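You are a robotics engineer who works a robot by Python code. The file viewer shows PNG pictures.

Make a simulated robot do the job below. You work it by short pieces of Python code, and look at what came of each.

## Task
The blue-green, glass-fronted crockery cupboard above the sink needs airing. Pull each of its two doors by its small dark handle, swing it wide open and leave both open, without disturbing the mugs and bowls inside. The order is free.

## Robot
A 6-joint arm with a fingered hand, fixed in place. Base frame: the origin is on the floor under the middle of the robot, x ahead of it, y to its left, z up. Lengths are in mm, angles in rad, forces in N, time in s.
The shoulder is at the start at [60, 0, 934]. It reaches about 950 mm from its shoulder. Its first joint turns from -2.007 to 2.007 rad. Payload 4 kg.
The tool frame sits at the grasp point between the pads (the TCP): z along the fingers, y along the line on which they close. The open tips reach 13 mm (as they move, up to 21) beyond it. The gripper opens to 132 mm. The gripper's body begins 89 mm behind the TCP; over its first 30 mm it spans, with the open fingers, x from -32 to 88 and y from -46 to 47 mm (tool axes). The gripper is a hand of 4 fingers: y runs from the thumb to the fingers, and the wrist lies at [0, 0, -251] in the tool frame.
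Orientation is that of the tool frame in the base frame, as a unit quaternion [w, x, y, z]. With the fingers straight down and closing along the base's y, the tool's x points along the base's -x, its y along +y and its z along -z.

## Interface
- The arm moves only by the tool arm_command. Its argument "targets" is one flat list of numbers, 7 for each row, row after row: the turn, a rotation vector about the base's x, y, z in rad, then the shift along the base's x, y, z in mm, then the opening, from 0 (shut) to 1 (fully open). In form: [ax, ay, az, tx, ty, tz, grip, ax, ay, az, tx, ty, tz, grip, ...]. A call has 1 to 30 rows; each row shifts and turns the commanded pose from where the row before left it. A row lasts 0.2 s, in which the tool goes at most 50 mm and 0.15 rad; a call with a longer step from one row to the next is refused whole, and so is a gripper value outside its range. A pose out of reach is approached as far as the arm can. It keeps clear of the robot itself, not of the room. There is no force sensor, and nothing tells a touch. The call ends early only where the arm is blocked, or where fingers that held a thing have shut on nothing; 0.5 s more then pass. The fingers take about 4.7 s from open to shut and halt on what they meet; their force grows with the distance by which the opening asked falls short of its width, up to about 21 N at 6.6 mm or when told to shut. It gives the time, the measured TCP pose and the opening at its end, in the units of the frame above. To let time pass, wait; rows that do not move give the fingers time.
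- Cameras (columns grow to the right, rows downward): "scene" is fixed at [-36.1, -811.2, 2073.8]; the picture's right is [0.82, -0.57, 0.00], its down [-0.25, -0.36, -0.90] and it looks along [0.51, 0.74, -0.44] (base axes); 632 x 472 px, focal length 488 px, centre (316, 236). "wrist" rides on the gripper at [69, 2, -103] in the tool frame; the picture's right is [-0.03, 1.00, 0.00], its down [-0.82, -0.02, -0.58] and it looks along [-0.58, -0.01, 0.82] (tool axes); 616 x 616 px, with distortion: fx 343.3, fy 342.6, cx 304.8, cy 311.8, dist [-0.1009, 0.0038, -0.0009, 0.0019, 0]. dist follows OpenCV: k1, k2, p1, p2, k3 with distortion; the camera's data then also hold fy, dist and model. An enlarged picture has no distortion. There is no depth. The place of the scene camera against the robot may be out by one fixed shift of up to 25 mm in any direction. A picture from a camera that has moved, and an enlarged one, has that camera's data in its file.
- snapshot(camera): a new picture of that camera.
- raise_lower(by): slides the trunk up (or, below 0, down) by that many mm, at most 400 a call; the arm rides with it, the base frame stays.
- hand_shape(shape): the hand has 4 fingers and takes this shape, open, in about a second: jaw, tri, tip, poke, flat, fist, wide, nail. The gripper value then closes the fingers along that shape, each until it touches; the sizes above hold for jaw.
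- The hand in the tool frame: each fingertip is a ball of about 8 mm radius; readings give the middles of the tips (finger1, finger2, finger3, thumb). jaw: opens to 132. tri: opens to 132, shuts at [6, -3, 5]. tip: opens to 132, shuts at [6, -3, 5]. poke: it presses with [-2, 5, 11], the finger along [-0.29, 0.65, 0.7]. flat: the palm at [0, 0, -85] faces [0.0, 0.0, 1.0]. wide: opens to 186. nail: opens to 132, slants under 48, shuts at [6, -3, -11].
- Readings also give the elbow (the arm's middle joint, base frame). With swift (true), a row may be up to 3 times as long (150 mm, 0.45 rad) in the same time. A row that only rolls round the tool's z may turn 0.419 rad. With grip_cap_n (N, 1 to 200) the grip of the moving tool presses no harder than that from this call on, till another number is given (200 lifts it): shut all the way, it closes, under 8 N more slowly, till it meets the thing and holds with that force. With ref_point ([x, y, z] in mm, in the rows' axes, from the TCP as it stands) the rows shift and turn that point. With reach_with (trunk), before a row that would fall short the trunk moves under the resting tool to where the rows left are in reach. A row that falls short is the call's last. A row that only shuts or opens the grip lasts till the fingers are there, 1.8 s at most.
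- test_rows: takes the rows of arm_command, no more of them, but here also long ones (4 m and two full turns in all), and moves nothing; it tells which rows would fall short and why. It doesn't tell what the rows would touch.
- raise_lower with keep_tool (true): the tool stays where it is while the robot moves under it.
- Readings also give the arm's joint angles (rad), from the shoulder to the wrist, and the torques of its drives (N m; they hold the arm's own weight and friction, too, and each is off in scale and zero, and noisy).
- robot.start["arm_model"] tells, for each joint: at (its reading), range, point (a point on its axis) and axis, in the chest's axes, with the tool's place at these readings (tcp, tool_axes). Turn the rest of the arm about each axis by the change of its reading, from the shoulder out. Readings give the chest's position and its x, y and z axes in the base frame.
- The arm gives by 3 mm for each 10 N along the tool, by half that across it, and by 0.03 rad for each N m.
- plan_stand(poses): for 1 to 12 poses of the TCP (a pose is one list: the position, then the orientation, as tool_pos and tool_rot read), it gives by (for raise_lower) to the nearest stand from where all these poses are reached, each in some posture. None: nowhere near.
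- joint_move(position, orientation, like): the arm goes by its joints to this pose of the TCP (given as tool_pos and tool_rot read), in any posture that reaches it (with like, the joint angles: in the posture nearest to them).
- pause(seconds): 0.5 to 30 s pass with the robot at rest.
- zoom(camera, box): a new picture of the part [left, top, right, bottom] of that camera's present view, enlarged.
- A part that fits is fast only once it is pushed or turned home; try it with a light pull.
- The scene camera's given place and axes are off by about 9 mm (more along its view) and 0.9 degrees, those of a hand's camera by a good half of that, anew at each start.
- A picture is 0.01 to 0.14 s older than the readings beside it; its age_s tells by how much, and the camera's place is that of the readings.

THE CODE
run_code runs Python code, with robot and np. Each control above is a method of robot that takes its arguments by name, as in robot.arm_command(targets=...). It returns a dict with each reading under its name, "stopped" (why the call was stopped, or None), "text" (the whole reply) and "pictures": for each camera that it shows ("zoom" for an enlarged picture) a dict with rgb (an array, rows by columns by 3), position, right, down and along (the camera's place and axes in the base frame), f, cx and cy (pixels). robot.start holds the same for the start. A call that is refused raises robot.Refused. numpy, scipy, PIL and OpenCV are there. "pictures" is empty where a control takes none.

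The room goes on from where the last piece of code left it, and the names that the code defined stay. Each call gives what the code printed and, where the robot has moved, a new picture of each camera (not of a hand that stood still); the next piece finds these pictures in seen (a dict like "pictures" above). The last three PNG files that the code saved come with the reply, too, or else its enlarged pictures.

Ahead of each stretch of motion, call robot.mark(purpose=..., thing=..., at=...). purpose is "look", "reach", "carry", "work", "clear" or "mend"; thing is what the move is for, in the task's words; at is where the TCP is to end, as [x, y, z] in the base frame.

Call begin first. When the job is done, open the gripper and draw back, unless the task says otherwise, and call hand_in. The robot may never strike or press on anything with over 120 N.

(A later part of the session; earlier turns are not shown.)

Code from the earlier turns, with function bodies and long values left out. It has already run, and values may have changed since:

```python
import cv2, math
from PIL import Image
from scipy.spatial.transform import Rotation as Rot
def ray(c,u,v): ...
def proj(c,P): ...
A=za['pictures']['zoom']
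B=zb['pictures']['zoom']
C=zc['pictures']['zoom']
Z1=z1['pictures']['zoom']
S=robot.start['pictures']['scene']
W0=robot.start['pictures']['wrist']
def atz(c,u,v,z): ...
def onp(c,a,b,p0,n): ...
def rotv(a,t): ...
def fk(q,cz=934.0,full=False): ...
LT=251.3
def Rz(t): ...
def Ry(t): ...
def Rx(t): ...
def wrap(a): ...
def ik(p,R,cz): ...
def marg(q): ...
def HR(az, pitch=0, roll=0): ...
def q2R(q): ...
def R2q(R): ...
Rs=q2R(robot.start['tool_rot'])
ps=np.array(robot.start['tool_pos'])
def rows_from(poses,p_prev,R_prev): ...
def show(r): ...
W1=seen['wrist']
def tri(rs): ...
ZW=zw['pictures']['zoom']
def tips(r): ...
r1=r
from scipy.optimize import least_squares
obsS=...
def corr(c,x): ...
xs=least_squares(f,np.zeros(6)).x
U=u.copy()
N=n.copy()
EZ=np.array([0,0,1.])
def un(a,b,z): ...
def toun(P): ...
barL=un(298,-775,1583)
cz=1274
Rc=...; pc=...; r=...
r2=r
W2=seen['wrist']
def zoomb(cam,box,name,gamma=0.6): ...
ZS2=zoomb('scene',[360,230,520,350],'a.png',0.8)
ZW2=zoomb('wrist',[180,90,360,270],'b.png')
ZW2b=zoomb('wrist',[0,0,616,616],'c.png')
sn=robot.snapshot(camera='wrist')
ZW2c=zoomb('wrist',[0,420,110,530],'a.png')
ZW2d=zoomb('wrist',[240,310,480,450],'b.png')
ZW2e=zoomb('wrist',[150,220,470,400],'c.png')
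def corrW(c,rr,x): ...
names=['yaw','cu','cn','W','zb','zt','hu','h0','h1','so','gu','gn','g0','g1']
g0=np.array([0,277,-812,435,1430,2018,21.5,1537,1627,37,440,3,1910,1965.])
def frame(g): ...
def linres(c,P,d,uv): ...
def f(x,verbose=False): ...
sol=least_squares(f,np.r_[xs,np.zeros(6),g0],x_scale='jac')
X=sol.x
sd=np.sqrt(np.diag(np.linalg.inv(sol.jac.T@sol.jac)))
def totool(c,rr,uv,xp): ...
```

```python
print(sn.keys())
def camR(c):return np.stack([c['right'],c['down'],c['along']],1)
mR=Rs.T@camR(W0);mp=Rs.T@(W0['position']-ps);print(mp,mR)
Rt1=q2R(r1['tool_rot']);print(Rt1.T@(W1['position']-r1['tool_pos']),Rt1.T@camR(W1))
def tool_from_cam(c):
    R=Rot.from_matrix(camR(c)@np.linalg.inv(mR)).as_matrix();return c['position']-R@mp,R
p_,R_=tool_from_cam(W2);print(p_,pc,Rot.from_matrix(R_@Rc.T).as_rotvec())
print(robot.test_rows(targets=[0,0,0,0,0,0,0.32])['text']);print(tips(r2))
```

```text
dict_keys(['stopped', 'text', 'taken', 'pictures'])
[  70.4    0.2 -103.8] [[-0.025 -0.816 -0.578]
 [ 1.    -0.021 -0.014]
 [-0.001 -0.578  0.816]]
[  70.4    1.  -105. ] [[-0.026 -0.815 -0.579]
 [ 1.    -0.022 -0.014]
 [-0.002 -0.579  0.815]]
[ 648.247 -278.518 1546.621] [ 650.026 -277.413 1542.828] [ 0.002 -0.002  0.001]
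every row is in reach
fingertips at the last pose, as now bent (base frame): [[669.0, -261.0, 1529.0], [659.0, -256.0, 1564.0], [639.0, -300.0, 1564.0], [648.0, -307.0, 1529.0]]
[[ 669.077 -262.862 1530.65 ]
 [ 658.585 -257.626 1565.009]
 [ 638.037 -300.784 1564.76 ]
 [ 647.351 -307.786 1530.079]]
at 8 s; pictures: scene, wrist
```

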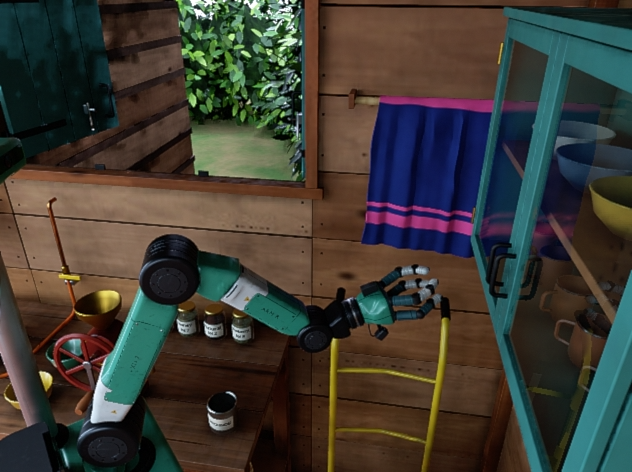

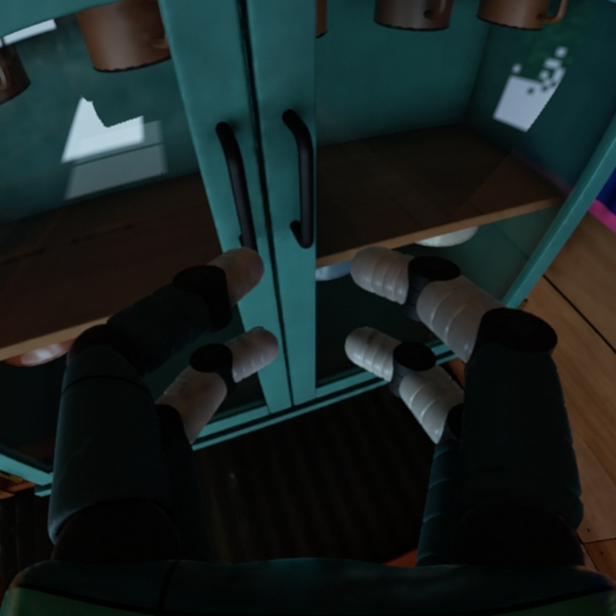

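```python
r2b=dict(r2);r2b['tool_pos']=[649.6,-278.8,1545.4];r2b['tool_rot']=R2q(Rc)
extra=[]   # later observations: functions of (xs,xw,g) giving residual lists
def f(x,verbose=False):
    xs,xw,g,ty=x[:6],x[6:12],x[12:26],x[26];F,Uu,Nn=frame(g);_,_,_,W,zb,zt,hu,h0,h1,so,gu,gn,gz0,gz1=g
    dp=x[27:30]
    s=lambda c:corr(c,xs);w2=lambda c:corr(corrW(c,r2b,xw),np.r_[dp,0,0,0]);w1=lambda c:corrW(c,r1,xw);w0=lambda c:corrW(c,robot.start,xw)
    r2b['fingertips']=[[18,ty,5],[-18,ty,5],[-18,-ty,5],[18,-ty-0.5,5]];T2=tips(r2b);T0=tips(robot.start)
    pts=[(s(Z1),F(hu,0,h1),(277,120),2),(s(Z1),F(hu,0,h0),(238,303),2),(s(Z1),F(-hu,0,h1),(298,171),2),(s(Z1),F(-hu,0,h0),(256,360),2),
     (s(C),F(W,0,zb),(128,247),2),(s(A),F(W,0,zt),(120,75),2),(s(A),F(0,0,zt),(338,137),2),(s(A),F(gu,gn,gz1),(95,177),2),(s(A),F(gu,gn,gz0),(81,265),2),
     (s(ZS2),T2[1],(258,159),2),(s(ZS2),T2[2],(295,206),2),(s(ZS2),T2[3],(311,265),2),
     (w2(ZW2),F(hu,0,h0),(376,104),3),(w2(ZW2),F(hu,0,h1),(398,474),3),(w2(ZW2),F(-hu,0,h0),(157,144),3),
     (w2(ZW2d),F(0,0,zt),(135,366),2),(w2(ZW2c),F(-W,0,zt),(278,331),4),(w2(ZW2c),F(-gu,gn,gz0),(47,298),4),(w2(ZW2c),F(-gu,gn,gz1),(168,320),4),
     (w2(ZW2e),T2[0],(421,225),4),(w2(ZW2e),T2[1],(403,368),4),(w2(ZW2e),T2[2],(221,372),4),(w2(ZW2e),T2[3],(185,226),4),
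     (w0(W0),T0[0],(512,268),4),(w0(W0),T0[1],(484,342),4),(w0(W0),T0[2],(143,345),4),(w0(W0),T0[3],(113,273),4),
     (w1(ZW),F(hu,0,h0),(44,441),4),(w1(ZW),F(0,0,zb),(143,269),4),(w1(W1),F(W,0,zb),(246,555),2)]
    for c,P,uv in obsS:
        pts+=[(s(c),P[i],uv[i],3) for i in range(4)]
    res=[]
    for c,P,uv,sg in pts:
        e=(proj(c,P)[0]-uv)/sg;res+=list(e)
        if verbose and abs(e).max()>1:print(uv,e.round(1),end='; ')
    lines=[(s(Z1),F(hu,so,h0),EZ,(186,150),2),(s(Z1),F(hu,so,h0),EZ,(166,265),2),(s(Z1),F(-hu,so,h0),EZ,(209,200),2),(s(Z1),F(-hu,so,h0),EZ,(182,325),2),
      (w2(ZW2),F(hu,so,h0),EZ,(430,240),3),(w2(ZW2),F(hu,so,h0),EZ,(435,510),3),(w2(ZW2),F(-hu,so,h0),EZ,(203,270),3),(w2(ZW2),F(-hu,so,h0),EZ,(250,530),3),
      (s(B),F(-200,0,zb),Uu,(216,471),3),(s(B),F(-200,0,zb),Uu,(92,0),3),(s(A),F(-200,0,zt),Uu,(631,211),3),(s(B),F(-W,0,1600),EZ,(415,471),6),(s(B),F(-W,0,1600),EZ,(600,0),6)]
    for c,P,d,uv,sg in lines:
        res.append(linres(c,P,d,uv)/sg)
        if verbose and abs(res[-1])>1:print(uv,round(res[-1],1),end='; ')
    for e in extra:
        ee=list(e(x));res+=ee
        if verbose:print('extra',np.round(ee,1))
    res+=list(xs[:3]/13)+list(xs[3:]/0.01)+list(xw[:3]/3)+list(xw[3:]/0.006)+list(dp/1.0)
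    return np.array(res)
def refit(x0):
    global X
    sol=least_squares(f,x0,x_scale='jac');X=sol.x;f(X,True)
    sd=np.sqrt(np.diag(np.linalg.inv(sol.jac.T@sol.jac)))
    print();print(X[:6],X[6:12],X[26:]);print(' '.join(f'{k}={v:.3f}({s_:.2f})' for k,v,s_ in zip(names,X[12:],sd[12:])))
refit(np.r_[X[:26],26,0,0,0])
for nm,c,rr,uv,xp in [('f1 dip',ZW2e,r2b,(542,228),26.5),('f1 dip edge',ZW2e,r2b,(593,230),26.5),('f2 dip',ZW2e,r2b,(505,393),-9.5),('f3 dip',ZW2e,r2b,(122,397),-9.5),('th dip',ZW2e,r2b,(100,247),26.5),('f1 pip',ZW2b,r2b,(470,326),27.5),('f1 pip edge',ZW2b,r2b,(502,328),27.5),('th pip',ZW2b,r2b,(163,350),18),('open dip',W0,robot.start,(535,277),26.5),('open pip',W0,robot.start,(565,343),27.5),('open th dip',W0,robot.start,(88,281),26.5)]:
    print(nm,totool(c,rr,uv,xp))
x,e=tri([ray(corr(S,X[:6]),362,243),ray(corrW(W1,r1,X[6:12]),422,465)]);print('towel',toun(x),e)
x,e=tri([ray(corr(S,X[:6]),445,299),ray(corrW(W1,r1,X[6:12]),300,442)]);print('truck',toun(x),e)
```

```text
(338, 137) [ 0.4 -1.1]; (258, 159) [1.8 1.2]; (311, 265) [-1.2 -1.2]; (403, 368) [ 1.1 -0.1]; (221, 372) [-2.3 -0.6]; (185, 226) [1.4 0.6]; (44, 441) [-1.   1.4]; (186, 150) -1.5; (209, 200) 1.1; 
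[ 9.818 -7.777 -0.769 -0.014 -0.    -0.013] [ 6.285 -0.028 -1.693  0.01   0.004 -0.006] [22.118  0.862  0.244 -0.671]
yaw=-0.010(0.00) cu=273.016(0.59) cn=-809.934(0.85) W=448.310(1.72) zb=1425.042(1.42) zt=2016.279(1.44) hu=22.177(0.26) h0=1536.466(0.68) h1=1627.659(0.79) so=32.265(0.50) gu=449.634(1.95) gn=3.400(0.92) g0=1912.320(1.63) g1=1962.046(1.74)
f1 dip [ 26.5  36.9 -15. ]
f1 dip edge [ 26.5  44.6 -16. ]
f2 dip [ -9.5  37.1 -14.3]
f3 dip [ -9.5 -37.  -14.3]
th dip [ 26.5 -32.8 -19.1]
f1 pip [ 27.5  46.6 -47.7]
f1 pip edge [ 27.5  55.5 -48.8]
th pip [ 18.  -51.6 -46.9]
open dip [ 26.5  68.7 -16.9]
open pip [ 27.5  57.9 -49. ]
open th dip [ 26.5 -70.2 -16. ]
towel [ 864.279 -493.467 1313.509] [1.5, 1.5]
truck [ 822.219 -783.768 1144.384] [1.3, 1.3]
at 8 s; pictures: none, as the robot has not moved
```

```python
TT=[8,12.65,24,45,60,74]
def finger(t,sx,sy):
    dy=np.interp(t,TT,[23.8,27.7,37.5,52.3,62.5,71]);dz=np.interp(t,TT,[-11,-11.7,-14.5,-16.3,-17,-17])
    py=np.interp(t,TT,[39,41.3,47.5,54,57.5,59.5]);pz=np.interp(t,TT,[-41.5,-43,-47.5,-50,-50,-49])
    if sx>0 and sy<0:py+=4
    J=np.array([[18*sx,sy*t,5],[18*sx,sy*dy,dz],[18*sx,sy*py,pz],[18*sx,sy*31,-92]]);rr=[8,8.5,10,10.5]
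    P=[];Rr=[]
    for i in range(3):
        for s in np.linspace(0,1,10):P.append(J[i]+(J[i+1]-J[i])*s);Rr.append(rr[i]+(rr[i+1]-rr[i])*s)
    return np.array(P),np.array(Rr)
FING={'f1':(1,1),'f2':(-1,1),'f3':(-1,-1),'th':(1,-1)}
def door(side,th):
    # side +1 left, -1 right; gives hinge, direction to the free edge, outward normal
    g=X[12:26];F,Uu,Nn=frame(g);H=F(side*g[10],g[11],0);Rr=Rz(-side*np.radians(th))
    return H,Rr@(-side*Uu),Rr@Nn
def barp(side,th,z,de=0,dn=0):
    g=X[12:26];H,e,m=door(side,th);return H+e*(g[10]-g[6]+de)+m*(g[9]-g[11]+dn)+z*EZ
def dists(P,side,th):
    g=X[12:26];H,e,m=door(side,th);a=(P-H)@e-(g[10]-g[6]);b=(P-H)@m+g[11];z=P[:,2]
    lo=np.array([-(g[3]-g[6]),-22,g[4]]);hi=np.array([g[6]-1,0,g[5]]);Q=np.stack([a,b,z],1)
    q=np.maximum(lo-Q,Q-hi);dd=np.linalg.norm(np.maximum(q,0),axis=1)+np.minimum(q.max(1),0)
    rf=10;zz=abs(z-(g[7]+g[8])/2)-((g[8]-g[7])/2-rf);bb=np.maximum(b,0)-(g[9]-rf)
    s=np.hypot(np.maximum(zz,0),np.maximum(bb,0))+np.minimum(np.maximum(zz,bb),0)-rf
    dh=np.sqrt(s*s+a*a+np.minimum(b,0)**2)-4.7
    return dd,dh
def clear(p,R,op,thL,thR):
    out={}
    for k,(sx,sy) in FING.items():
        t=(op[k] if isinstance(op,dict) else op)/2+8
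        P,rr=finger(t,sx,sy);P=P@R.T+p
        a=dists(P,1,thL);b=dists(P,-1,thR)
        out[k]=np.array([(a[0]-rr).min(),(a[1]-rr).min(),(b[0]-rr).min(),(b[1]-rr).min()])
    return out
def handR(side,th,psi,pitch,roll=0):
    H,e,m=door(side,th);return HR(np.degrees(math.atan2(-m[1],-m[0]))+side*psi,pitch,roll)
def gp(side,th,psi,pitch,z,bt):
    R=handR(side,th,psi,pitch);return barp(side,th,z)-R@np.array(bt),R
def Dw(p,R,cz):return np.linalg.norm(p-LT*R[:,2]-[60,0,cz])
def near(p,R,cz,qp):
    s=ik(p,R,cz);return min(s,key=lambda q:np.abs(q-qp).sum()) if s else None
pc=np.array([649.7,-278.2,1544.7]);q=np.array(r2['joint angles'])
for th in range(0,81,10):
    p,R=gp(1,th,-4+th*0.97,8,1576,[0,0,1.5]);c=clear(p,R,9.4,th,0);qq=near(p,R,cz,q)
    print(th,p.round(),round(Dw(p,R,cz)),qq,np.min(list(c.values()),0).round(1))
print('hook')
def hook(side,th,psi,pitch,z,op,de=0,gap=0,zc=5):
    # outer fingertips behind the bar
    R=handR(side,th,psi,pitch);dn=-math.sqrt(12.7**2-max(de,0)**2)-gap
    return barp(side,th,z,de,dn)-R@np.array([0,side*(op/2+8),zc]),R
for op in (60,80,100,132):
  for psi in (90,100,110,120,125):
    p,R=hook(1,96,psi,20,1575,op,de=0,zc=-1.5);c=clear(p,R,op,96,0)
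    print(op,psi,round(Dw(p,R,cz)),{k:v[:2].round(1) for k,v in c.items()})
```

```text
0 [ 761. -333. 1576.] 618 [ 0.263  0.618  0.     1.173  1.052 -0.69  -2.598] [17.4  0.  21.   8.2]
10 [ 717. -272. 1576.] 569 [ 0.167  0.461  0.     1.452  1.022 -0.836 -2.518] [17.1  0.  95.3 68.3]
20 [ 684. -205. 1576.] 535 [ 0.034  0.363  0.     1.615  1.08  -0.98  -2.529] [ 15.1   0.  169.8 142. ]
30 [ 664. -133. 1576.] 521 [-0.128  0.322  0.     1.678  1.173 -1.127 -2.58 ] [ 13.5   0.  242.9 216.7]
40 [ 656.  -59. 1576.] 528 [-0.294  0.344  0.     1.644  1.269 -1.27  -2.65 ] [ 12.1   0.  314.2 290.1]
50 [ 661.   15. 1576.] 557 [-0.438  0.427  0.     1.51   1.347 -1.39  -2.737] [ 11.1   0.  383.1 361.5]
60 [ 679.   88. 1576.] 602 [-0.546  0.567  0.     1.267  1.4   -1.476 -2.861] [  7.8   0.  448.9 430.1]
70 [ 709.  156. 1576.] 661 [-0.617  0.787  0.     0.848  1.427 -1.519 -3.07 ] [  3.5   0.  511.3 495.4]
80 [ 751.  218. 1576.] 727 None [ -0.9   0.  569.8 556.9]
hook
60 90 773 {'f1': array([11.6, -7. ]), 'f2': array([11.6, -1.3]), 'f3': array([26.4, 52.3]), 'th': array([26.4, 49.8])}
60 100 735 {'f1': array([13.7, -6.1]), 'f2': array([11.6, -0.5]), 'f3': array([25.3, 52.7]), 'th': array([23.2, 50.8])}
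60 110 700 {'f1': array([13.7, -5.7]), 'f2': array([11.5, -0. ]), 'f3': array([21.9, 53.7]), 'th': array([17.7, 52.5])}
60 120 670 {'f1': array([ 9.2, -5.6]), 'f2': array([8., 0.]), 'f3': array([16.3, 55.3]), 'th': array([10.1, 54.6])}
60 125 657 {'f1': array([ 6.7, -5.7]), 'f2': array([5.6, 0. ]), 'f3': array([12.7, 56.3]), 'th': array([ 5.7, 55.8])}
80 90 764 {'f1': array([11.6, -4.6]), 'f2': array([11.6, -0.6]), 'f3': array([46.4, 70.3]), 'th': array([46.4, 68.3])}
80 100 726 {'f1': array([12.8, -4.1]), 'f2': array([11.6, -0.1]), 'f3': array([45. , 70.6]), 'th': array([42.8, 69.1])}
80 110 692 {'f1': array([ 8.4, -4. ]), 'f2': array([8.7, 0. ]), 'f3': array([40.7, 71.6]), 'th': array([36.5, 70.5])}
80 120 662 {'f1': array([ 3.5, -4.2]), 'f2': array([4., 0.]), 'f3': array([33.6, 73.2]), 'th': array([27.4, 72.5])}
80 125 650 {'f1': array([ 1. , -4.4]), 'f2': array([1.6, 0. ]), 'f3': array([29.1, 74.3]), 'th': array([22. , 73.6])}
100 90 754 {'f1': array([11.6, -2.3]), 'f2': array([11.6, -0.2]), 'f3': array([66.4, 89. ]), 'th': array([62.4, 87.1])}
100 100 717 {'f1': array([ 7.2, -2.1]), 'f2': array([9.3, 0. ]), 'f3': array([64.7, 89.3]), 'th': array([61.6, 86.3])}
100 110 683 {'f1': array([ 2.3, -2.3]), 'f2': array([4.6, 0. ]), 'f3': array([59.5, 90.3]), 'th': array([55.2, 85. ])}
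100 120 655 {'f1': array([-2.7, -2.9]), 'f2': array([-0.4,  0. ]), 'f3': array([50.9, 91.9]), 'th': array([44.8, 84.3])}
100 125 643 {'f1': array([-5.2, -3.3]), 'f2': array([-2.8,  0. ]), 'f3': array([45.5, 92.9]), 'th': array([38.4, 84.2])}
132 90 739 {'f1': array([1.6, 1.4]), 'f2': array([6.5, 0. ]), 'f3': array([ 81.9, 111.1]), 'th': array([ 75.2, 101.1])}
132 100 702 {'f1': array([-3.1,  0.9]), 'f2': array([1.7, 0. ]), 'f3': array([ 81.4, 109.2]), 'th': array([74.2, 99.2])}
132 110 669 {'f1': array([-7.6,  0.1]), 'f2': array([-3.2,  0. ]), 'f3': array([ 82.3, 107.9]), 'th': array([75.3, 97.9])}
132 120 643 {'f1': array([-11.4,  -1.1]), 'f2': array([-7.8,  0. ]), 'f3': array([ 78.6, 107. ]), 'th': array([72.5, 97.1])}
132 125 633 {'f1': array([-13.5,  -1.7]), 'f2': array([-9.5,  0. ]), 'f3': array([ 71.7, 106.8]), 'th': array([64.6, 97. ])}
at 8 s; pictures: none, as the robot has not moved
```

```python
ZG=1566;PIT=25;BT=[18,0,1.0]
opg={'f1':9.4,'th':9.4,'f2':0,'f3':0}
for th in list(range(0,71,10))+[74,78]:
    p,R=gp(1,th,-4+th*0.97,PIT,ZG,BT);c=clear(p,R,opg,th,0);qq=near(p,R,cz,q)
    print(th,p.round(),round(Dw(p,R,cz)),qq,{k:v[:2].round(1) for k,v in c.items() if k in('f3','th')})
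print('hook')
def hook(side,th,psi,pitch,z,op,de=0,gap=0,sx=1):
    R=handR(side,th,psi,pitch);dn=-math.sqrt(12.7**2-max(de,0)**2)-gap
    return barp(side,th,z,de,dn)-R@np.array([18*sx,side*(op/2+8),5]),R
for op in (60,70,80):
  for psi in (110,115,120,125):
    p,R=hook(1,96,psi,PIT,ZG,op,de=-3);c=clear(p,R,op,96,0)
    print(op,psi,round(Dw(p,R,cz)),near(p,R,cz,q),{k:v[:2].round(1) for k,v in c.items()})
def slerp(Ra,Rb,s):return Rot.from_rotvec(Rot.from_matrix(Rb@Ra.T).as_rotvec()*s).as_matrix()@Ra
def bez(P,s):
    P=[np.array(p,float) for p in P]
    while len(P)>1:P=[a+(b-a)*s for a,b in zip(P[:-1],P[1:])]
    return P[0]
pg,Rg=gp(1,0,-4,PIT,ZG,BT)
poses=[]
for s,sr in zip([.08,.24,.42,.6,.76,.89,.97,1],[.12,.38,.65,.88,1,1,1,1]):
    p=bez([pc,pg-Rg[:,2]*60,pg],s);R=slerp(Rc,Rg,sr);op=42+(28-42)*sr;poses.append((p,R,op/132))
    print(p.round(),near(p,R,cz,q),np.min(list(clear(p,R,op-3,0,0).values()),0).round(1))
rows=rows_from(poses,pc,Rc);print(robot.test_rows(targets=rows)['text'])
```

```text
0 [ 757. -327. 1582.] 604 [ 0.277  0.688  0.     1.26   0.635 -0.989 -2.225] {'f3': array([36.4,  1.4]), 'th': array([21.5,  0.5])}
10 [ 713. -267. 1582.] 551 [ 0.185  0.541  0.     1.538  0.672 -1.146 -2.214] {'f3': array([35. ,  1.4]), 'th': array([19.4,  0.5])}
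20 [ 680. -200. 1582.] 514 [ 0.056  0.447  0.     1.706  0.756 -1.277 -2.255] {'f3': array([33.3,  1.4]), 'th': array([17.4,  0.5])}
30 [ 659. -128. 1582.] 498 [-0.102  0.405  0.     1.778  0.865 -1.395 -2.328] {'f3': array([31.4,  1.4]), 'th': array([15.6,  0.5])}
40 [ 651.  -54. 1582.] 504 [-0.266  0.421  0.     1.751  0.973 -1.499 -2.422] {'f3': array([29.2,  1.4]), 'th': array([14. ,  0.5])}
50 [ 656.   21. 1582.] 532 [-0.41   0.492  0.     1.627  1.058 -1.578 -2.534] {'f3': array([26.4,  1.4]), 'th': array([12.6,  0.5])}
60 [ 674.   93. 1582.] 579 [-0.521  0.615  0.     1.4    1.109 -1.62  -2.673] {'f3': array([22.1,  1.4]), 'th': array([8.6, 0.5])}
70 [ 705.  162. 1582.] 638 [-0.594  0.801  0.     1.035  1.128 -1.608 -2.866] {'f3': array([17.1,  1.4]), 'th': array([4. , 0.5])}
74 [ 720.  187. 1582.] 664 [-0.614  0.91   0.     0.811  1.13  -1.578 -2.979] {'f3': array([14.8,  1.4]), 'th': array([2.3, 0.5])}
78 [ 737.  212. 1582.] 692 [-0.63   1.108  0.     0.382 -2.003  1.497 -0.054] {'f3': array([12.5,  1.4]), 'th': array([0.3, 0.5])}
hook
60 110 694 [-0.607  1.156  0.     0.281  1.151 -1.133 -3.086] {'f1': array([11.6, -0.5]), 'f2': array([6.4, 8.5]), 'f3': array([27.1, 53. ]), 'th': array([21.9, 53.6])}
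60 115 677 [-0.588  0.983  0.     0.662  1.044 -1.133 -2.828] {'f1': array([ 9.4, -0.1]), 'f2': array([5.1, 9.3]), 'f3': array([25.7, 53.7]), 'th': array([19.3, 54.7])}
60 120 662 [-0.566  0.904  0.     0.83   0.965 -1.088 -2.679] {'f1': array([6.8, 0.1]), 'f2': array([ 3., 10.]), 'f3': array([23.9, 54.5]), 'th': array([16.3, 55.8])}
60 125 649 [-0.541  0.847  0.     0.948  0.879 -1.037 -2.547] {'f1': array([4.2, 0.3]), 'f2': array([ 0.7, 10.7]), 'f3': array([21.4, 55.5]), 'th': array([12.7, 57.1])}
70 110 689 [-0.604  1.079  0.     0.453  1.112 -1.171 -2.99 ] {'f1': array([ 9.8, -0.2]), 'f2': array([6.4, 8.5]), 'f3': array([36.5, 62. ]), 'th': array([31.2, 62.6])}
70 115 673 [-0.584  0.959  0.     0.714  1.032 -1.143 -2.799] {'f1': array([7.3, 0.1]), 'f2': array([4.4, 9.3]), 'f3': array([34.8, 62.8]), 'th': array([28.4, 63.6])}
70 120 659 [-0.561  0.887  0.     0.866  0.955 -1.095 -2.659] {'f1': array([4.6, 0.3]), 'f2': array([ 2.1, 10. ]), 'f3': array([32.5, 63.6]), 'th': array([24.9, 64.8])}
70 125 646 [-0.535  0.833  0.     0.976  0.869 -1.042 -2.53 ] {'f1': array([2. , 0.3]), 'f2': array([-0.3, 10.7]), 'f3': array([29.6, 64.7]), 'th': array([20.9, 66. ])}
80 110 685 [-0.601  1.037  0.     0.545  1.093 -1.19  -2.94 ] {'f1': array([7.6, 0. ]), 'f2': array([5.8, 8.5]), 'f3': array([45.8, 71.3]), 'th': array([40.6, 71.8])}
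80 115 669 [-0.58   0.937  0.     0.761  1.021 -1.153 -2.774] {'f1': array([5. , 0.2]), 'f2': array([3.5, 9.3]), 'f3': array([43.9, 72.1]), 'th': array([37.4, 72.9])}
80 120 655 [-0.556  0.87   0.     0.9    0.945 -1.102 -2.639] {'f1': array([2.4, 0.3]), 'f2': array([ 1.1, 10. ]), 'f3': array([41.2, 73. ]), 'th': array([33.6, 74. ])}
80 125 642 [-0.529  0.82   0.     1.003  0.859 -1.047 -2.514] {'f1': array([-0.3,  0.3]), 'f2': array([-1.3, 10.7]), 'f3': array([37.8, 74. ]), 'th': array([29.1, 75.2])}
[ 661. -280. 1547.] [ 0.406  0.353  0.     1.904  0.092 -1.018 -1.648] [121.1  96.  116.3  81.2]
[ 682. -284. 1551.] [ 0.342  0.418  0.     1.805  0.275 -1.041 -1.81 ] [103.2  73.8 100.8  64.4]
[ 703. -291. 1557.] [ 0.291  0.497  0.     1.672  0.44  -1.068 -1.968] [83.9 50.9 83.1 47.2]
[ 722. -300. 1564.] [ 0.261  0.576  0.     1.526  0.562 -1.086 -2.102] [64.1 30.6 65.  32. ]
[ 738. -310. 1570.] [ 0.255  0.634  0.     1.403  0.623 -1.073 -2.183] [45.4 15.8 48.2 20.3]
[ 748. -319. 1576.] [ 0.266  0.663  0.     1.326  0.629 -1.028 -2.206] [31.2  8.9 34.1 12.3]
[ 755. -325. 1580.] [ 0.274  0.681  0.     1.278  0.634 -1.    -2.22 ] [22.5  7.8 25.4  7. ]
[ 757. -327. 1582.] [ 0.277  0.688  0.     1.26   0.635 -0.989 -2.225] [19.2  8.1 22.2  4.9]
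every row is in reach
fingertips at the last pose, as now bent (base frame): [[783.0, -321.0, 1568.0], [773.0, -309.0, 1601.0], [737.0, -341.0, 1601.0], [744.0, -354.0, 1568.0]]
at 8 s; pictures: scene, wrist
```

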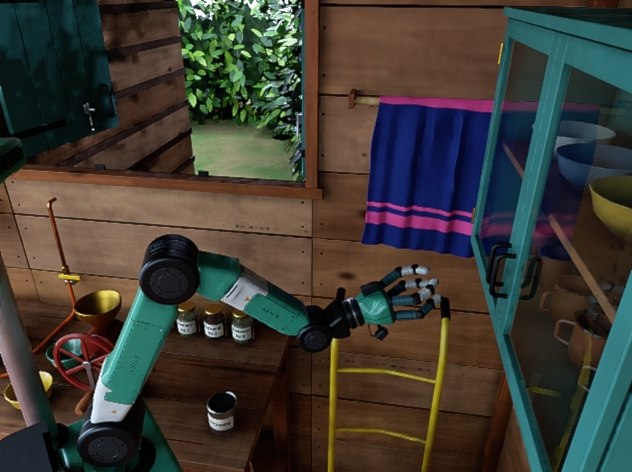

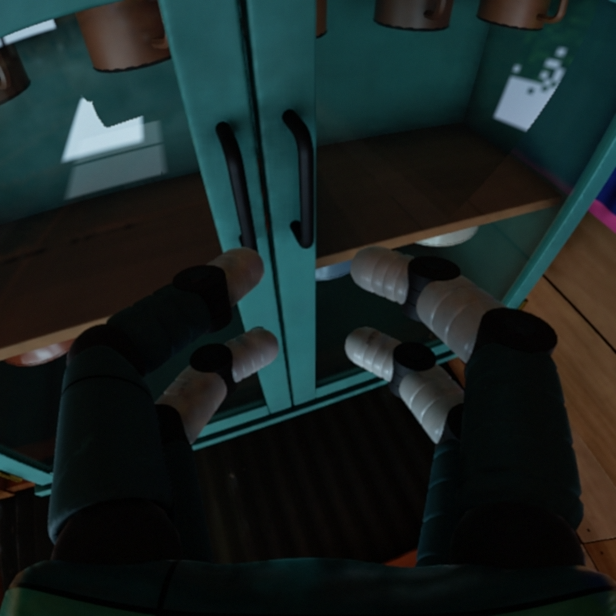

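```python
def go(poses,**kw):
    global pc,Rc,r
    rows=rows_from(poses,pc,Rc);t=robot.test_rows(targets=rows)['text']
    if 'every row is in reach' not in t:print(t);return False
    r=robot.arm_command(targets=rows,**kw);pc,Rc=np.array(poses[-1][0]),poses[-1][1];show(r)
    print('err',np.array(r['tool_pos'])-pc,Rot.from_matrix(q2R(r['tool_rot'])@Rc.T).as_rotvec());return True
poses=[(p,R,0.32+(0.235-0.32)*min(1,(i+1)/3)) for i,(p,R,g) in enumerate(poses)]
robot.mark(purpose='reach',thing='handle of the left cupboard door',at=[float(x) for x in pg])
go(poses);r3=r
ZS3=zoomb('scene',[440,225,560,315],'a.png',0.8)
ZW3=zoomb('wrist',[170,150,450,430],'b.png')
```

```text
stopped None
clock 10.7
tool_pos [756.8, -327.4, 1583.1]
tool_rot [0.766, 0.222, 0.491, -0.349]
opening 31.5
fingertips [[17.5, 23.0, 5.2], [-18.2, 22.8, 5.6], [-18.2, -22.8, 5.2], [18.1, -22.6, 5.1]]
joint angles [0.279, 0.686, 0.0, 1.262, 0.634, -0.984, -2.227]
joint torques [0.78, -20.84, 0.33, -5.65, -0.57, -0.85, 0.01]
chest position [-0.1, -0.1, 1273.8]
trunk travel left (down, up) [-981.0, 9.0]
err [ 0.113 -0.076  1.209] [0.002 0.005 0.002]
at 11 s; pictures: scene, wrist, a.png, b.png
```

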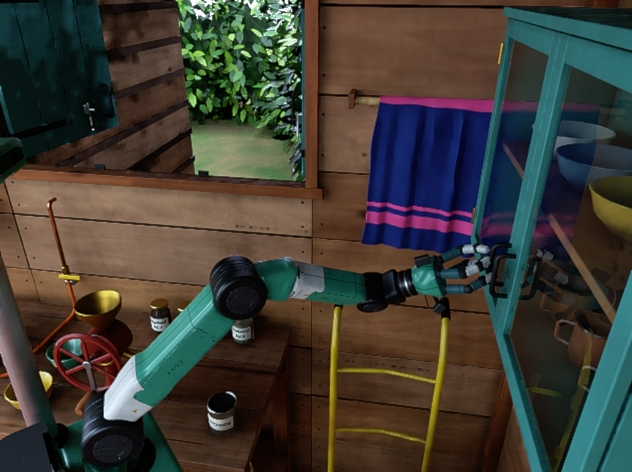

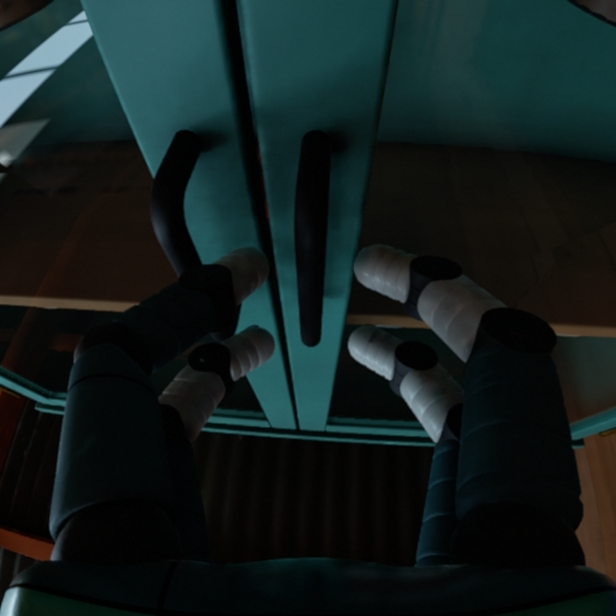

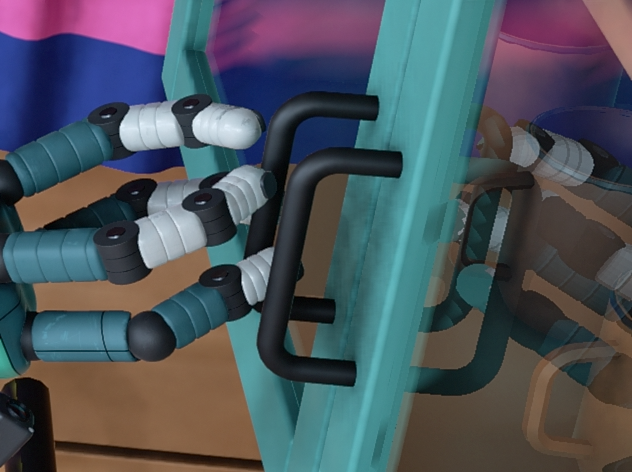

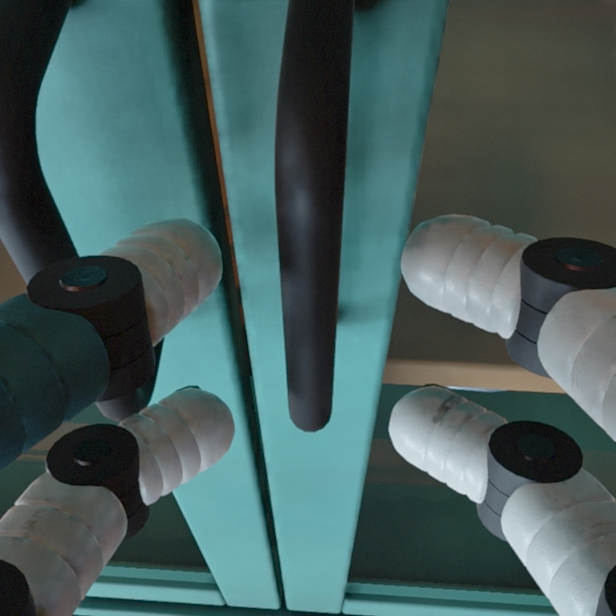

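```python
W3=seen['wrist'];r3=dict(r3);r3['fingertips']=[[18,22.8,5.2],[-18,22.8,5.2],[-18,-22.8,5.2],[18,-22.8,5.2]]
def camW(c,rr,xw):
    Rt=q2R(rr['tool_rot']);d=dict(c);d['position']=np.array(rr['tool_pos'])+Rt@np.array([70.4,0.5,-104.2]);M=Rt@mR
    d['right'],d['down'],d['along']=M.T;return corrW(d,rr,xw)
def e3(x):
    xs,xw,g=x[:6],x[6:12],x[12:26];F,Uu,Nn=frame(g);_,_,_,W,zb,zt,hu,h0,h1,so,gu,gn,gz0,gz1=g
    T=tips(r3);s=corr(ZS3,xs);w=camW(W3,r3,xw);z=camW(ZW3,r3,xw);res=[]
    for c,P,uv,sg in [(s,T[1],(238,130),2),(s,T[2],(252,187),2),(w,F(hu,0,h0),(316,143),2),(w,F(-hu,0,h0),(186,142),2),(z,F(0,0,zt),(282,610),4),(z,T[0],(446,260),5),(z,T[1],(424,420),5),(z,T[2],(199,423),5),(z,T[3],(177,264),5)]:
        res+=list((proj(c,P)[0]-uv)/sg)
    for P,uv in [(F(hu,so,h0),(308,280)),(F(hu,so,h0),(310,400)),(F(-hu,so,h0),(28,235))]:res.append(linres(z,P,EZ,uv)/4)
    return res
extra=[e3];refit(X)
Rt=q2R(r3['tool_rot'])
def bar_in_tool(side,th,rr,x=18):
    Rt=q2R(rr['tool_rot']);a=Rt.T@(barp(side,th,1566)-rr['tool_pos']);d=Rt.T@EZ;return a+d*(x-a[0])/d[0]
print(bar_in_tool(1,0,r3), 'dia',55/ZW3['f']*((barp(1,0,1570)-camW(ZW3,r3,X[6:12])['position'])@ZW3['along']))
```

```text
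(338, 137) [ 0.5 -1. ]; (258, 159) [1.9 1.6]; (311, 265) [-1.2 -0.9]; (403, 368) [ 1.2 -0.2]; (221, 372) [-2.2 -0.7]; (185, 226) [1.6 0.3]; (44, 441) [-1.1  1.5]; (186, 150) -1.4; (209, 200) 1.2; (203, 270) -1.0; extra [ 1.5 -0.2 -0.9 -0.7 -0.3 -0.5 -0.  -0.2  0.4 -0.4 -0.7  0.4  0.2  0.6 -0.4  0.4 -0.1  0.3  0.  -0.2  0.7]

[ 9.533 -7.618 -0.491 -0.014 -0.001 -0.013] [ 6.182 -0.368 -1.475  0.01   0.003 -0.006] [22.004  1.146  0.364 -0.392]
yaw=-0.010(0.00) cu=272.841(0.40) cn=-809.690(0.49) W=448.308(1.48) zb=1425.788(1.31) zt=2016.768(1.06) hu=22.216(0.21) h0=1537.104(0.53) h1=1628.192(0.68) so=32.261(0.47) gu=449.594(1.70) gn=3.491(0.91) g0=1912.879(1.40) g1=1962.590(1.47)
[18.    -0.168  0.679] dia 9.352678363088105
at 11 s; pictures: none, as the robot has not moved
```

```python
go([(pc,Rc,0.0)],grip_cap_n=15);r4=r
ZS4=zoomb('scene',[440,225,560,315],'a.png',0.8)
ZW4=zoomb('wrist',[170,150,450,430],'b.png')
```

```text
stopped None
clock 13.2
tool_pos [756.9, -327.6, 1583.1]
tool_rot [0.768, 0.22, 0.489, -0.35]
opening 3.2
fingertips [[18.9, 9.1, 4.2], [-18.0, 5.6, 5.2], [-18.0, -6.4, 4.9], [19.1, -9.0, 4.0]]
joint angles [0.279, 0.688, 0.0, 1.262, 0.628, -0.99, -2.222]
joint torques [0.55, -20.04, 0.55, -6.76, -0.5, -0.69, -0.06]
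chest position [0.0, -0.2, 1273.8]
trunk travel left (down, up) [-981.0, 9.0]
err [ 0.213 -0.276  1.209] [-0.005  0.002  0.003]
at 13 s; pictures: scene, wrist, a.png, b.png
```

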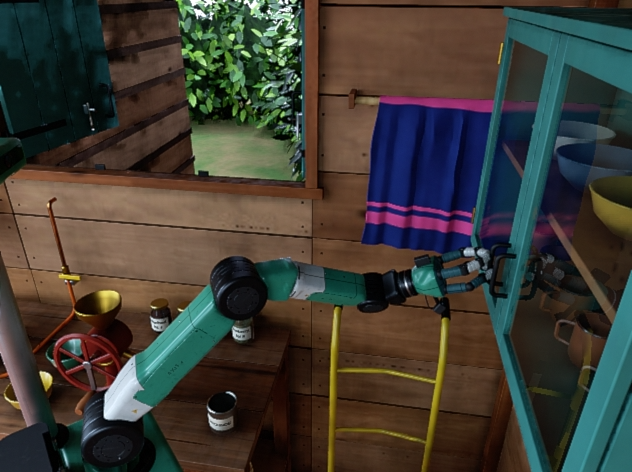

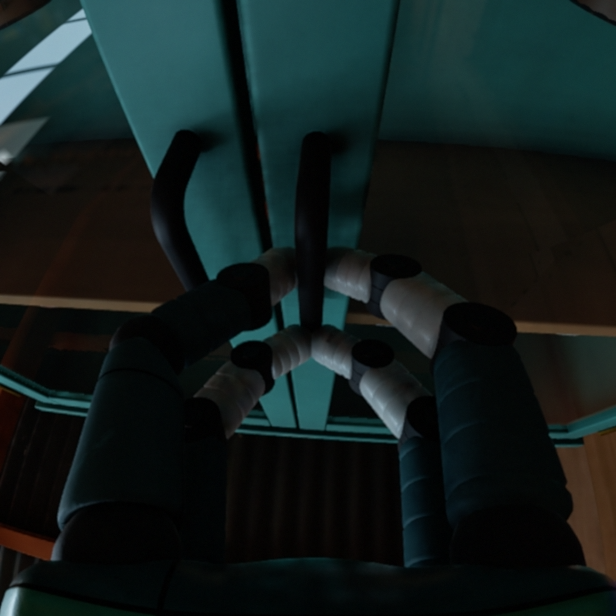

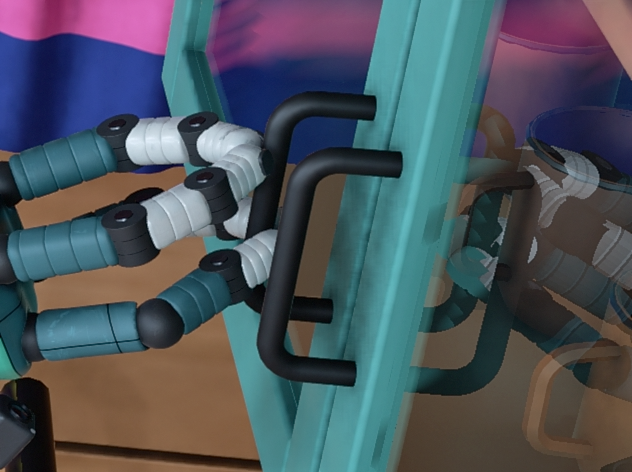

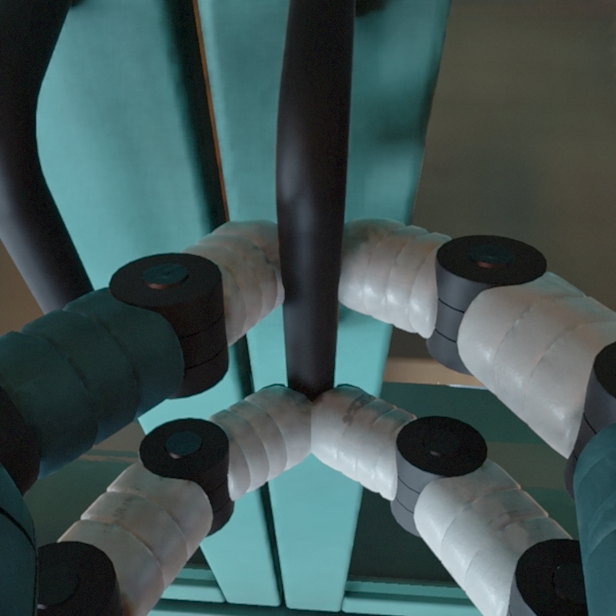

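```python
w=np.array([.15,.35,.55,.75,.9]+[1]*12+[.85,.65,.45,.2]);ss=np.cumsum(w)/w.sum()
off0=pc-gp(1,0,-4,PIT,ZG,BT)[0];print(off0)
poses=[];opg={'f1':4,'th':4,'f2':0,'f3':0}
for s in ss:
    th=70*s;p,R=gp(1,th,-4+65*s,PIT,ZG,[18,0,1-2.5*min(1,s*2)]);p=p+off0*(1-s);poses.append((p,R,0.0))
print(p,near(p,R,cz,q),clear(p,R,opg,70,0))
robot.mark(purpose='work',thing='left cupboard door, pulled by its handle',at=[float(x) for x in p])
go(poses);r5=r
uv=proj(corr(S,X[:6]),barp(1,70,1580))[0];print(uv)
ZS5=zoomb('scene',[int(uv[0])-60,int(uv[1])-45,int(uv[0])+60,int(uv[1])+45],'a.png',0.8)
ZW5=zoomb('wrist',[130,100,470,440],'b.png')
```

```text
[ 0.269 -0.07   0.   ]
[ 705.84   159.94  1582.947] [-0.592  0.843  0.     0.946  1.137 -1.63  -2.928] {'f1': array([ 30.151,  -1.094, 523.017, 508.47 ]), 'f2': array([ 35.778,  -0.415, 535.133, 519.898]), 'f3': array([ 16.918,  -0.415, 527.345, 511.16 ]), 'th': array([  5.567,  -1.094, 513.038, 497.28 ])}
stopped None
clock 17.9
tool_pos [704.3, 160.5, 1583.0]
tool_rot [0.754, 0.244, 0.473, -0.386]
opening 3.2
fingertips [[18.3, 8.9, 5.2], [-18.0, 5.6, 5.2], [-18.0, -3.9, 4.1], [19.1, -9.0, 4.0]]
joint angles [-0.592, 0.848, 0.0, 0.944, 1.129, -1.639, -2.929]
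joint torques [0.8, -21.87, 0.8, -5.5, -0.68, 0.27, 0.04]
chest position [-0.4, 0.2, 1273.9]
trunk travel left (down, up) [-981.0, 9.0]
err [-1.54   0.56   0.053] [-0.008 -0.01  -0.005]
[325.106 195.529]
at 18 s; pictures: scene, wrist, a.png, b.png
```

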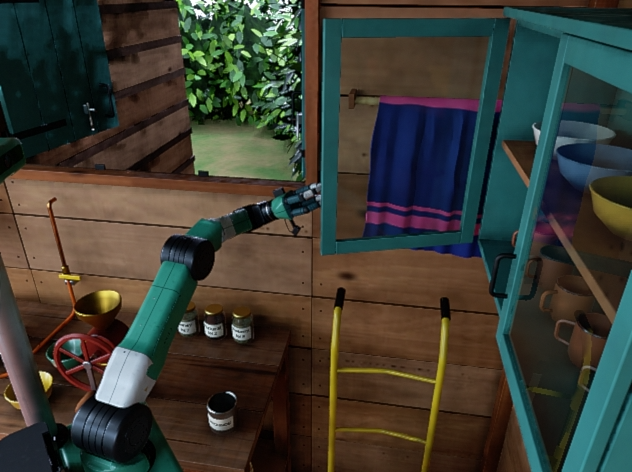

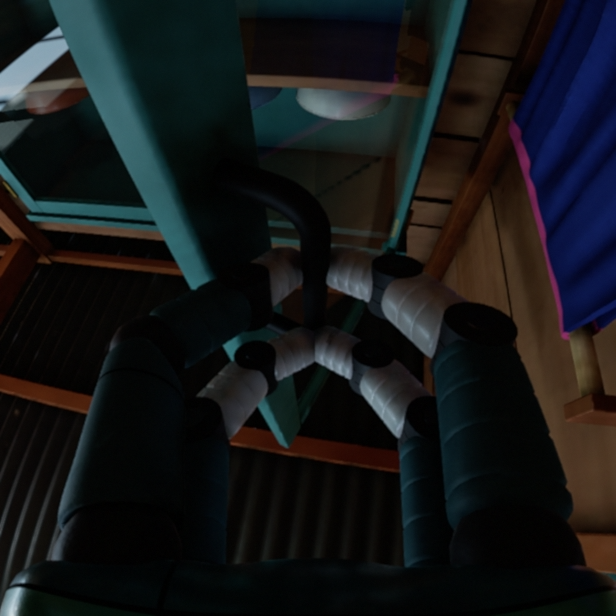

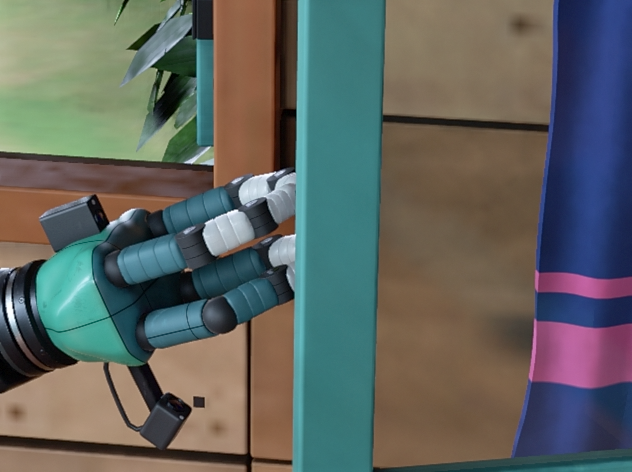

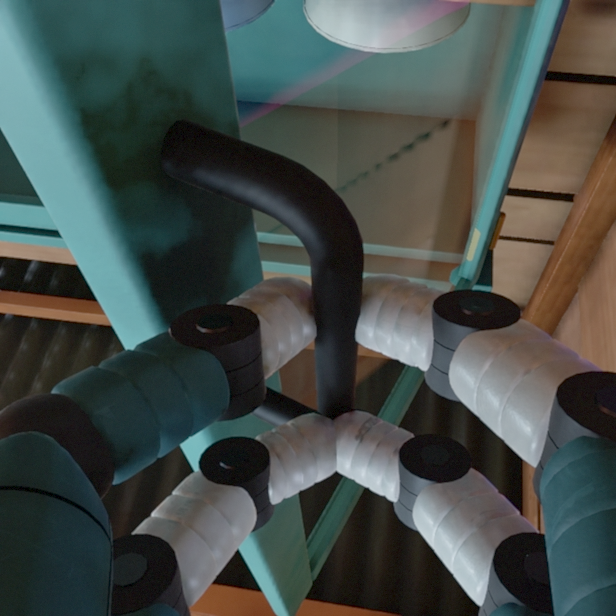

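```python
W5=seen['wrist'];S5=seen['scene']
def overlay(c,cc,items,name,gamma=0.6,T=22):
    im=np.ascontiguousarray((255*(c['rgb']/255.)**gamma).astype(np.uint8));g=X[12:26]
    def line(a,b,col):
        P=np.linspace(a,b,40);P=P[(P-cc['position'])@cc['along']>20]
        if len(P)>1:
            uv=proj(cc,P);uv=uv[(abs(uv-308)<450).all(1)]
            if len(uv)>1:cv2.polylines(im,[np.round(uv*8).astype(np.int32)],False,col,1,cv2.LINE_AA,3)
    for side,th in items:
        b=lambda z,de=0,dn=0:barp(side,th,z,de,dn)
        line(b(g[7]),b(g[8]),(255,0,0))
        for z in g[7:9]:line(b(z),b(z,0,-g[9]),(255,0,0))
        for dn,col in((-g[9],(255,255,0)),(-g[9]-T,(255,0,255))):
            line(b(g[4],g[6]-1,dn),b(g[5],g[6]-1,dn),col)
            for z in g[4:6]:line(b(z,g[6]-1,dn),b(z,g[6]-g[3],dn),col)
    Image.fromarray(im).save(name)
ZW5b=zoomb('wrist',[0,0,616,616],'c.png')
overlay(ZW5,camW(ZW5,r5,X[6:12]),[(1,70)],'b.png');overlay(ZW5b,camW(ZW5b,r5,X[6:12]),[(1,70),(-1,0)],'c.png');overlay(ZS5,corr(ZS5,X[:6]),[(1,70)],'a.png')
print(bar_in_tool(1,70,r5))
x,e=tri([ray(corr(S,X[:6]),353,99),ray(camW(W5,r5,X[6:12]),585,408)]);print('bracket',toun(x),e)
x,e=tri([ray(corr(S,X[:6]),381,99),ray(camW(W5,r5,X[6:12]),570,335)]);print('towel top',toun(x),e)
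print(toun(barp(1,96,1580)),toun(barp(1,96,1580,21,-32)))
```

```text
[18.     0.912 -0.233]
bracket [ 867.153 -441.201 1786.461] [1.0, 1.0]
towel top [ 867.821 -522.955 1789.821] [1.4, 1.4]
[ 799.925 -389.388 1580.   ] [ 770.537 -364.865 1580.   ]
at 18 s; pictures: b.png, c.png, a.png
```

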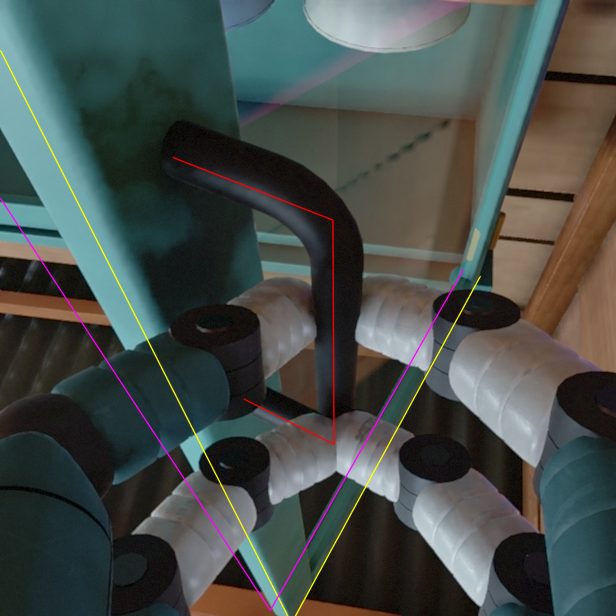

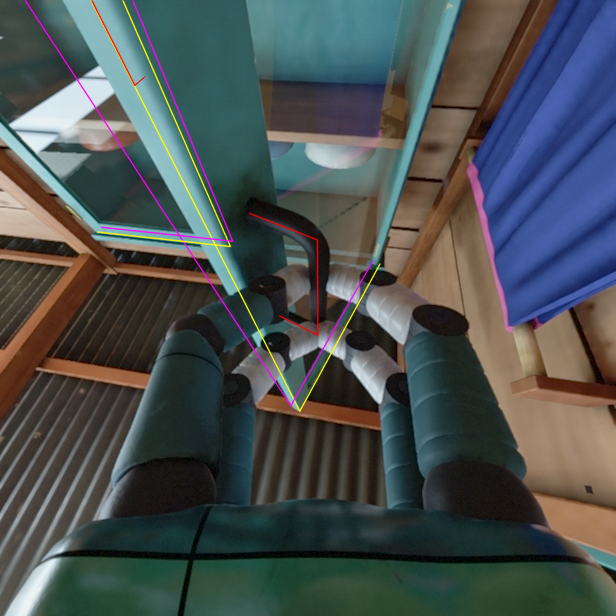

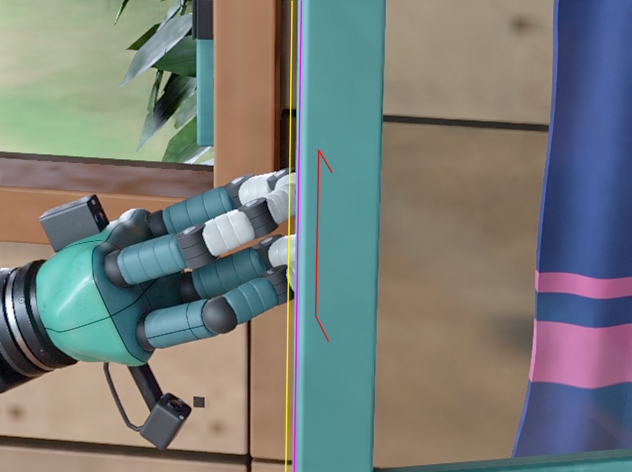

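```python
def dco(P,side,th):
    H,e,m=door(side,th);d=np.array(P)-barp(side,th,0);return np.array([d@e,d@m,d[2]])
def mp_pose(side,th,psi,pitch,z,de,dn,sx=1):
    # pose from the midpoint between the working pair's tips
    R=handR(side,th,psi,pitch);return barp(side,th,z,de,dn)-R@np.array([18*sx,0,5]),R
m0=dco(pc+Rc@[18,0,5],1,70);print(m0)
way=[(m0[0]-2,m0[1]+4,61,24),(4,6,62,29),(17,10,65,35),(30,9,70,40),(39,1,76,46),(43,-10,82,51),(44,-22,88,57),(43,-34,93,62),(40,-44,97,66),(35,-51,99,66),(31,-54,100,66)]
poses=[]
for de,dn,psi,op in way:
    p,R=mp_pose(1,70,psi,PIT,ZG+2,de,dn);poses.append((p,R,op/132))
    c=clear(p,R,op,70,0);c2=clear(p,R,max(22,op-10),70,0)
    print(p.round(),near(p,R,cz,q)[4:],{k:np.minimum(c[k],c2[k])[:2].round(1) for k in c},dco(p+R@[18,op/2+8,5],1,70)[:2].round())
for de,gap in((15,4),(5,5),(-3,4),(-3,2),(-3,0)):
    R=handR(1,70,101,PIT);p=barp(1,70,ZG+2,de,-12.7-gap)-R@[18,41,5]
    print(de,gap,dco(p+R@[18,0,5],1,70)[:2].round(),{k:v[:2].round(1) for k,v in clear(p,R,66,70,0).items()})
```

```text
[  -5.152   -2.856 1568.747]
[ 709.  163. 1582.] [ 1.136 -1.624 -2.943] {'f1': array([42. , 11.5]), 'f2': array([49.4, 12.6]), 'f3': array([13.6,  4.7]), 'th': array([3.6, 2.9])} [-17.  19.]
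[ 701.  172. 1582.] [ 1.138 -1.636 -2.923] {'f1': array([47. , 10.6]), 'f2': array([54.2, 18.4]), 'f3': array([18.4, 13.9]), 'th': array([8.7, 4.1])} [-7. 26.]
[ 691.  180. 1582.] [ 1.134 -1.632 -2.859] {'f1': array([52.8, 17.1]), 'f2': array([59.3, 28.7]), 'f3': array([24.7, 26.8]), 'th': array([12.2, 14.4])} [ 6. 33.]
[ 678.  184. 1582.] [ 1.116 -1.606 -2.753] {'f1': array([54.9, 25.1]), 'f2': array([61.8, 38.4]), 'f3': array([30.4, 40. ]), 'th': array([15.7, 27.2])} [20. 35.]
[ 665.  180. 1582.] [ 1.075 -1.561 -2.629] {'f1': array([51.6, 29.2]), 'f2': array([59.5, 43.4]), 'f3': array([32.6, 50.8]), 'th': array([17.4, 38.7])} [32. 31.]
[ 656.  171. 1582.] [ 1.013 -1.505 -2.51 ] {'f1': array([45.5, 30.4]), 'f2': array([54. , 45.1]), 'f3': array([32.8, 55.3]), 'th': array([17.8, 43.8])} [38. 23.]
[ 650.  159. 1582.] [ 0.928 -1.443 -2.394] {'f1': array([39. , 31.2]), 'f2': array([48.1, 46.3]), 'f3': array([31.1, 56.8]), 'th': array([15.9, 45.9])} [43. 14.]
[ 645.  147. 1582.] [ 0.839 -1.39  -2.294] {'f1': array([31.9, 32.1]), 'f2': array([41.9, 47.3]), 'f3': array([30.1, 59.9]), 'th': array([16.2, 50. ])} [45.  5.]
[ 643.  136. 1582.] [ 0.754 -1.344 -2.209] {'f1': array([25.4, 32.4]), 'f2': array([36.2, 47.6]), 'f3': array([32.2, 63.2]), 'th': array([21.3, 54.2])} [45. -3.]
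[ 645.  127. 1582.] [ 0.699 -1.317 -2.159] {'f1': array([17.7, 30. ]), 'f2': array([29.3, 45.2]), 'f3': array([33.7, 64.4]), 'th': array([25.3, 56.3])} [ 41. -11.]
[ 647.  122. 1582.] [ 0.669 -1.302 -2.134] {'f1': array([13.1, 27.8]), 'f2': array([24.9, 42.8]), 'f3': array([34.1, 64.2]), 'th': array([27.4, 56.9])} [ 38. -14.]
15 4 [  7. -57.] {'f1': array([7.6, 9.7]), 'f2': array([ 7.4, 23.1]), 'f3': array([37.8, 61.9]), 'th': array([34.9, 59.2])}
5 5 [ -3. -58.] {'f1': array([6.6, 5.7]), 'f2': array([ 3.7, 16. ]), 'f3': array([38.8, 61.6]), 'th': array([35.9, 60.9])}
-3 4 [-11. -57.] {'f1': array([7.6, 2.7]), 'f2': array([ 4.7, 10.3]), 'f3': array([37.8, 60.6]), 'th': array([34.9, 61.6])}
-3 2 [-11. -55.] {'f1': array([9.6, 0.8]), 'f2': array([6.7, 8.6]), 'f3': array([35.8, 58.8]), 'th': array([32.9, 59.8])}
-3 0 [-11. -53.] {'f1': array([11.6, -1.1]), 'f2': array([8.7, 6.9]), 'f3': array([33.8, 56.9]), 'th': array([30.9, 58.1])}
at 18 s; pictures: none, as the robot has not moved
```

```python
way=[(-3,1.5,61,24),(9,7,63,30),(23,9,68,36),(35,3,75,41),(41,-9,82,47),(43,-23,89,53),(41,-37,95,59),(36,-48,99,65),(30,-55,101,66)]
poses=[(pc,Rc,0.14)]
for de,dn,psi,op in way:
    p,R=mp_pose(1,70,psi,PIT,ZG+2,de,dn);poses.append((p,R,op/132))
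    c=clear(p,R,op,70,0);c2=clear(p,R,max(18,op-10),70,0)
    print(np.minimum(np.min(list(c.values()),0),np.min(list(c2.values()),0))[:2].round(1),end=' ')
robot.mark(purpose='reach',thing='handle of the left cupboard door (finger behind the bar, as the first grip is at the end of reach)',at=[float(x) for x in p])
go(poses);r6=r
ZW6=zoomb('wrist',[130,60,510,440],'b.png');overlay(ZW6,camW(ZW6,r6,X[6:12]),[(1,70)],'b.png')
```

```text
[4.8 1.7] [10.   6.7] [12.7 19.5] [14.5 26. ] [15.5 28.4] [14.3 30.3] [14.7 31.4] [20.1 30.4] [12.1 27.9] stopped None
clock 21.0
tool_pos [646.9, 120.8, 1582.9]
tool_rot [0.837, 0.067, 0.533, -0.103]
opening 64.9
fingertips [[17.8, 40.2, 6.0], [-17.7, 40.7, 4.4], [-17.3, -40.6, 5.6], [19.0, -41.1, 5.1]]
joint angles [-0.45, 0.297, 0.0, 1.957, 0.649, -1.295, -2.115]
joint torques [0.51, -13.69, -0.13, -5.22, -0.48, -0.91, -0.03]
chest position [-0.1, -0.1, 1273.8]
trunk travel left (down, up) [-981.0, 9.0]
err [-0.39   0.129  0.7  ] [ 0.002 -0.001 -0.002]
at 21 s; pictures: scene, wrist, b.png
```

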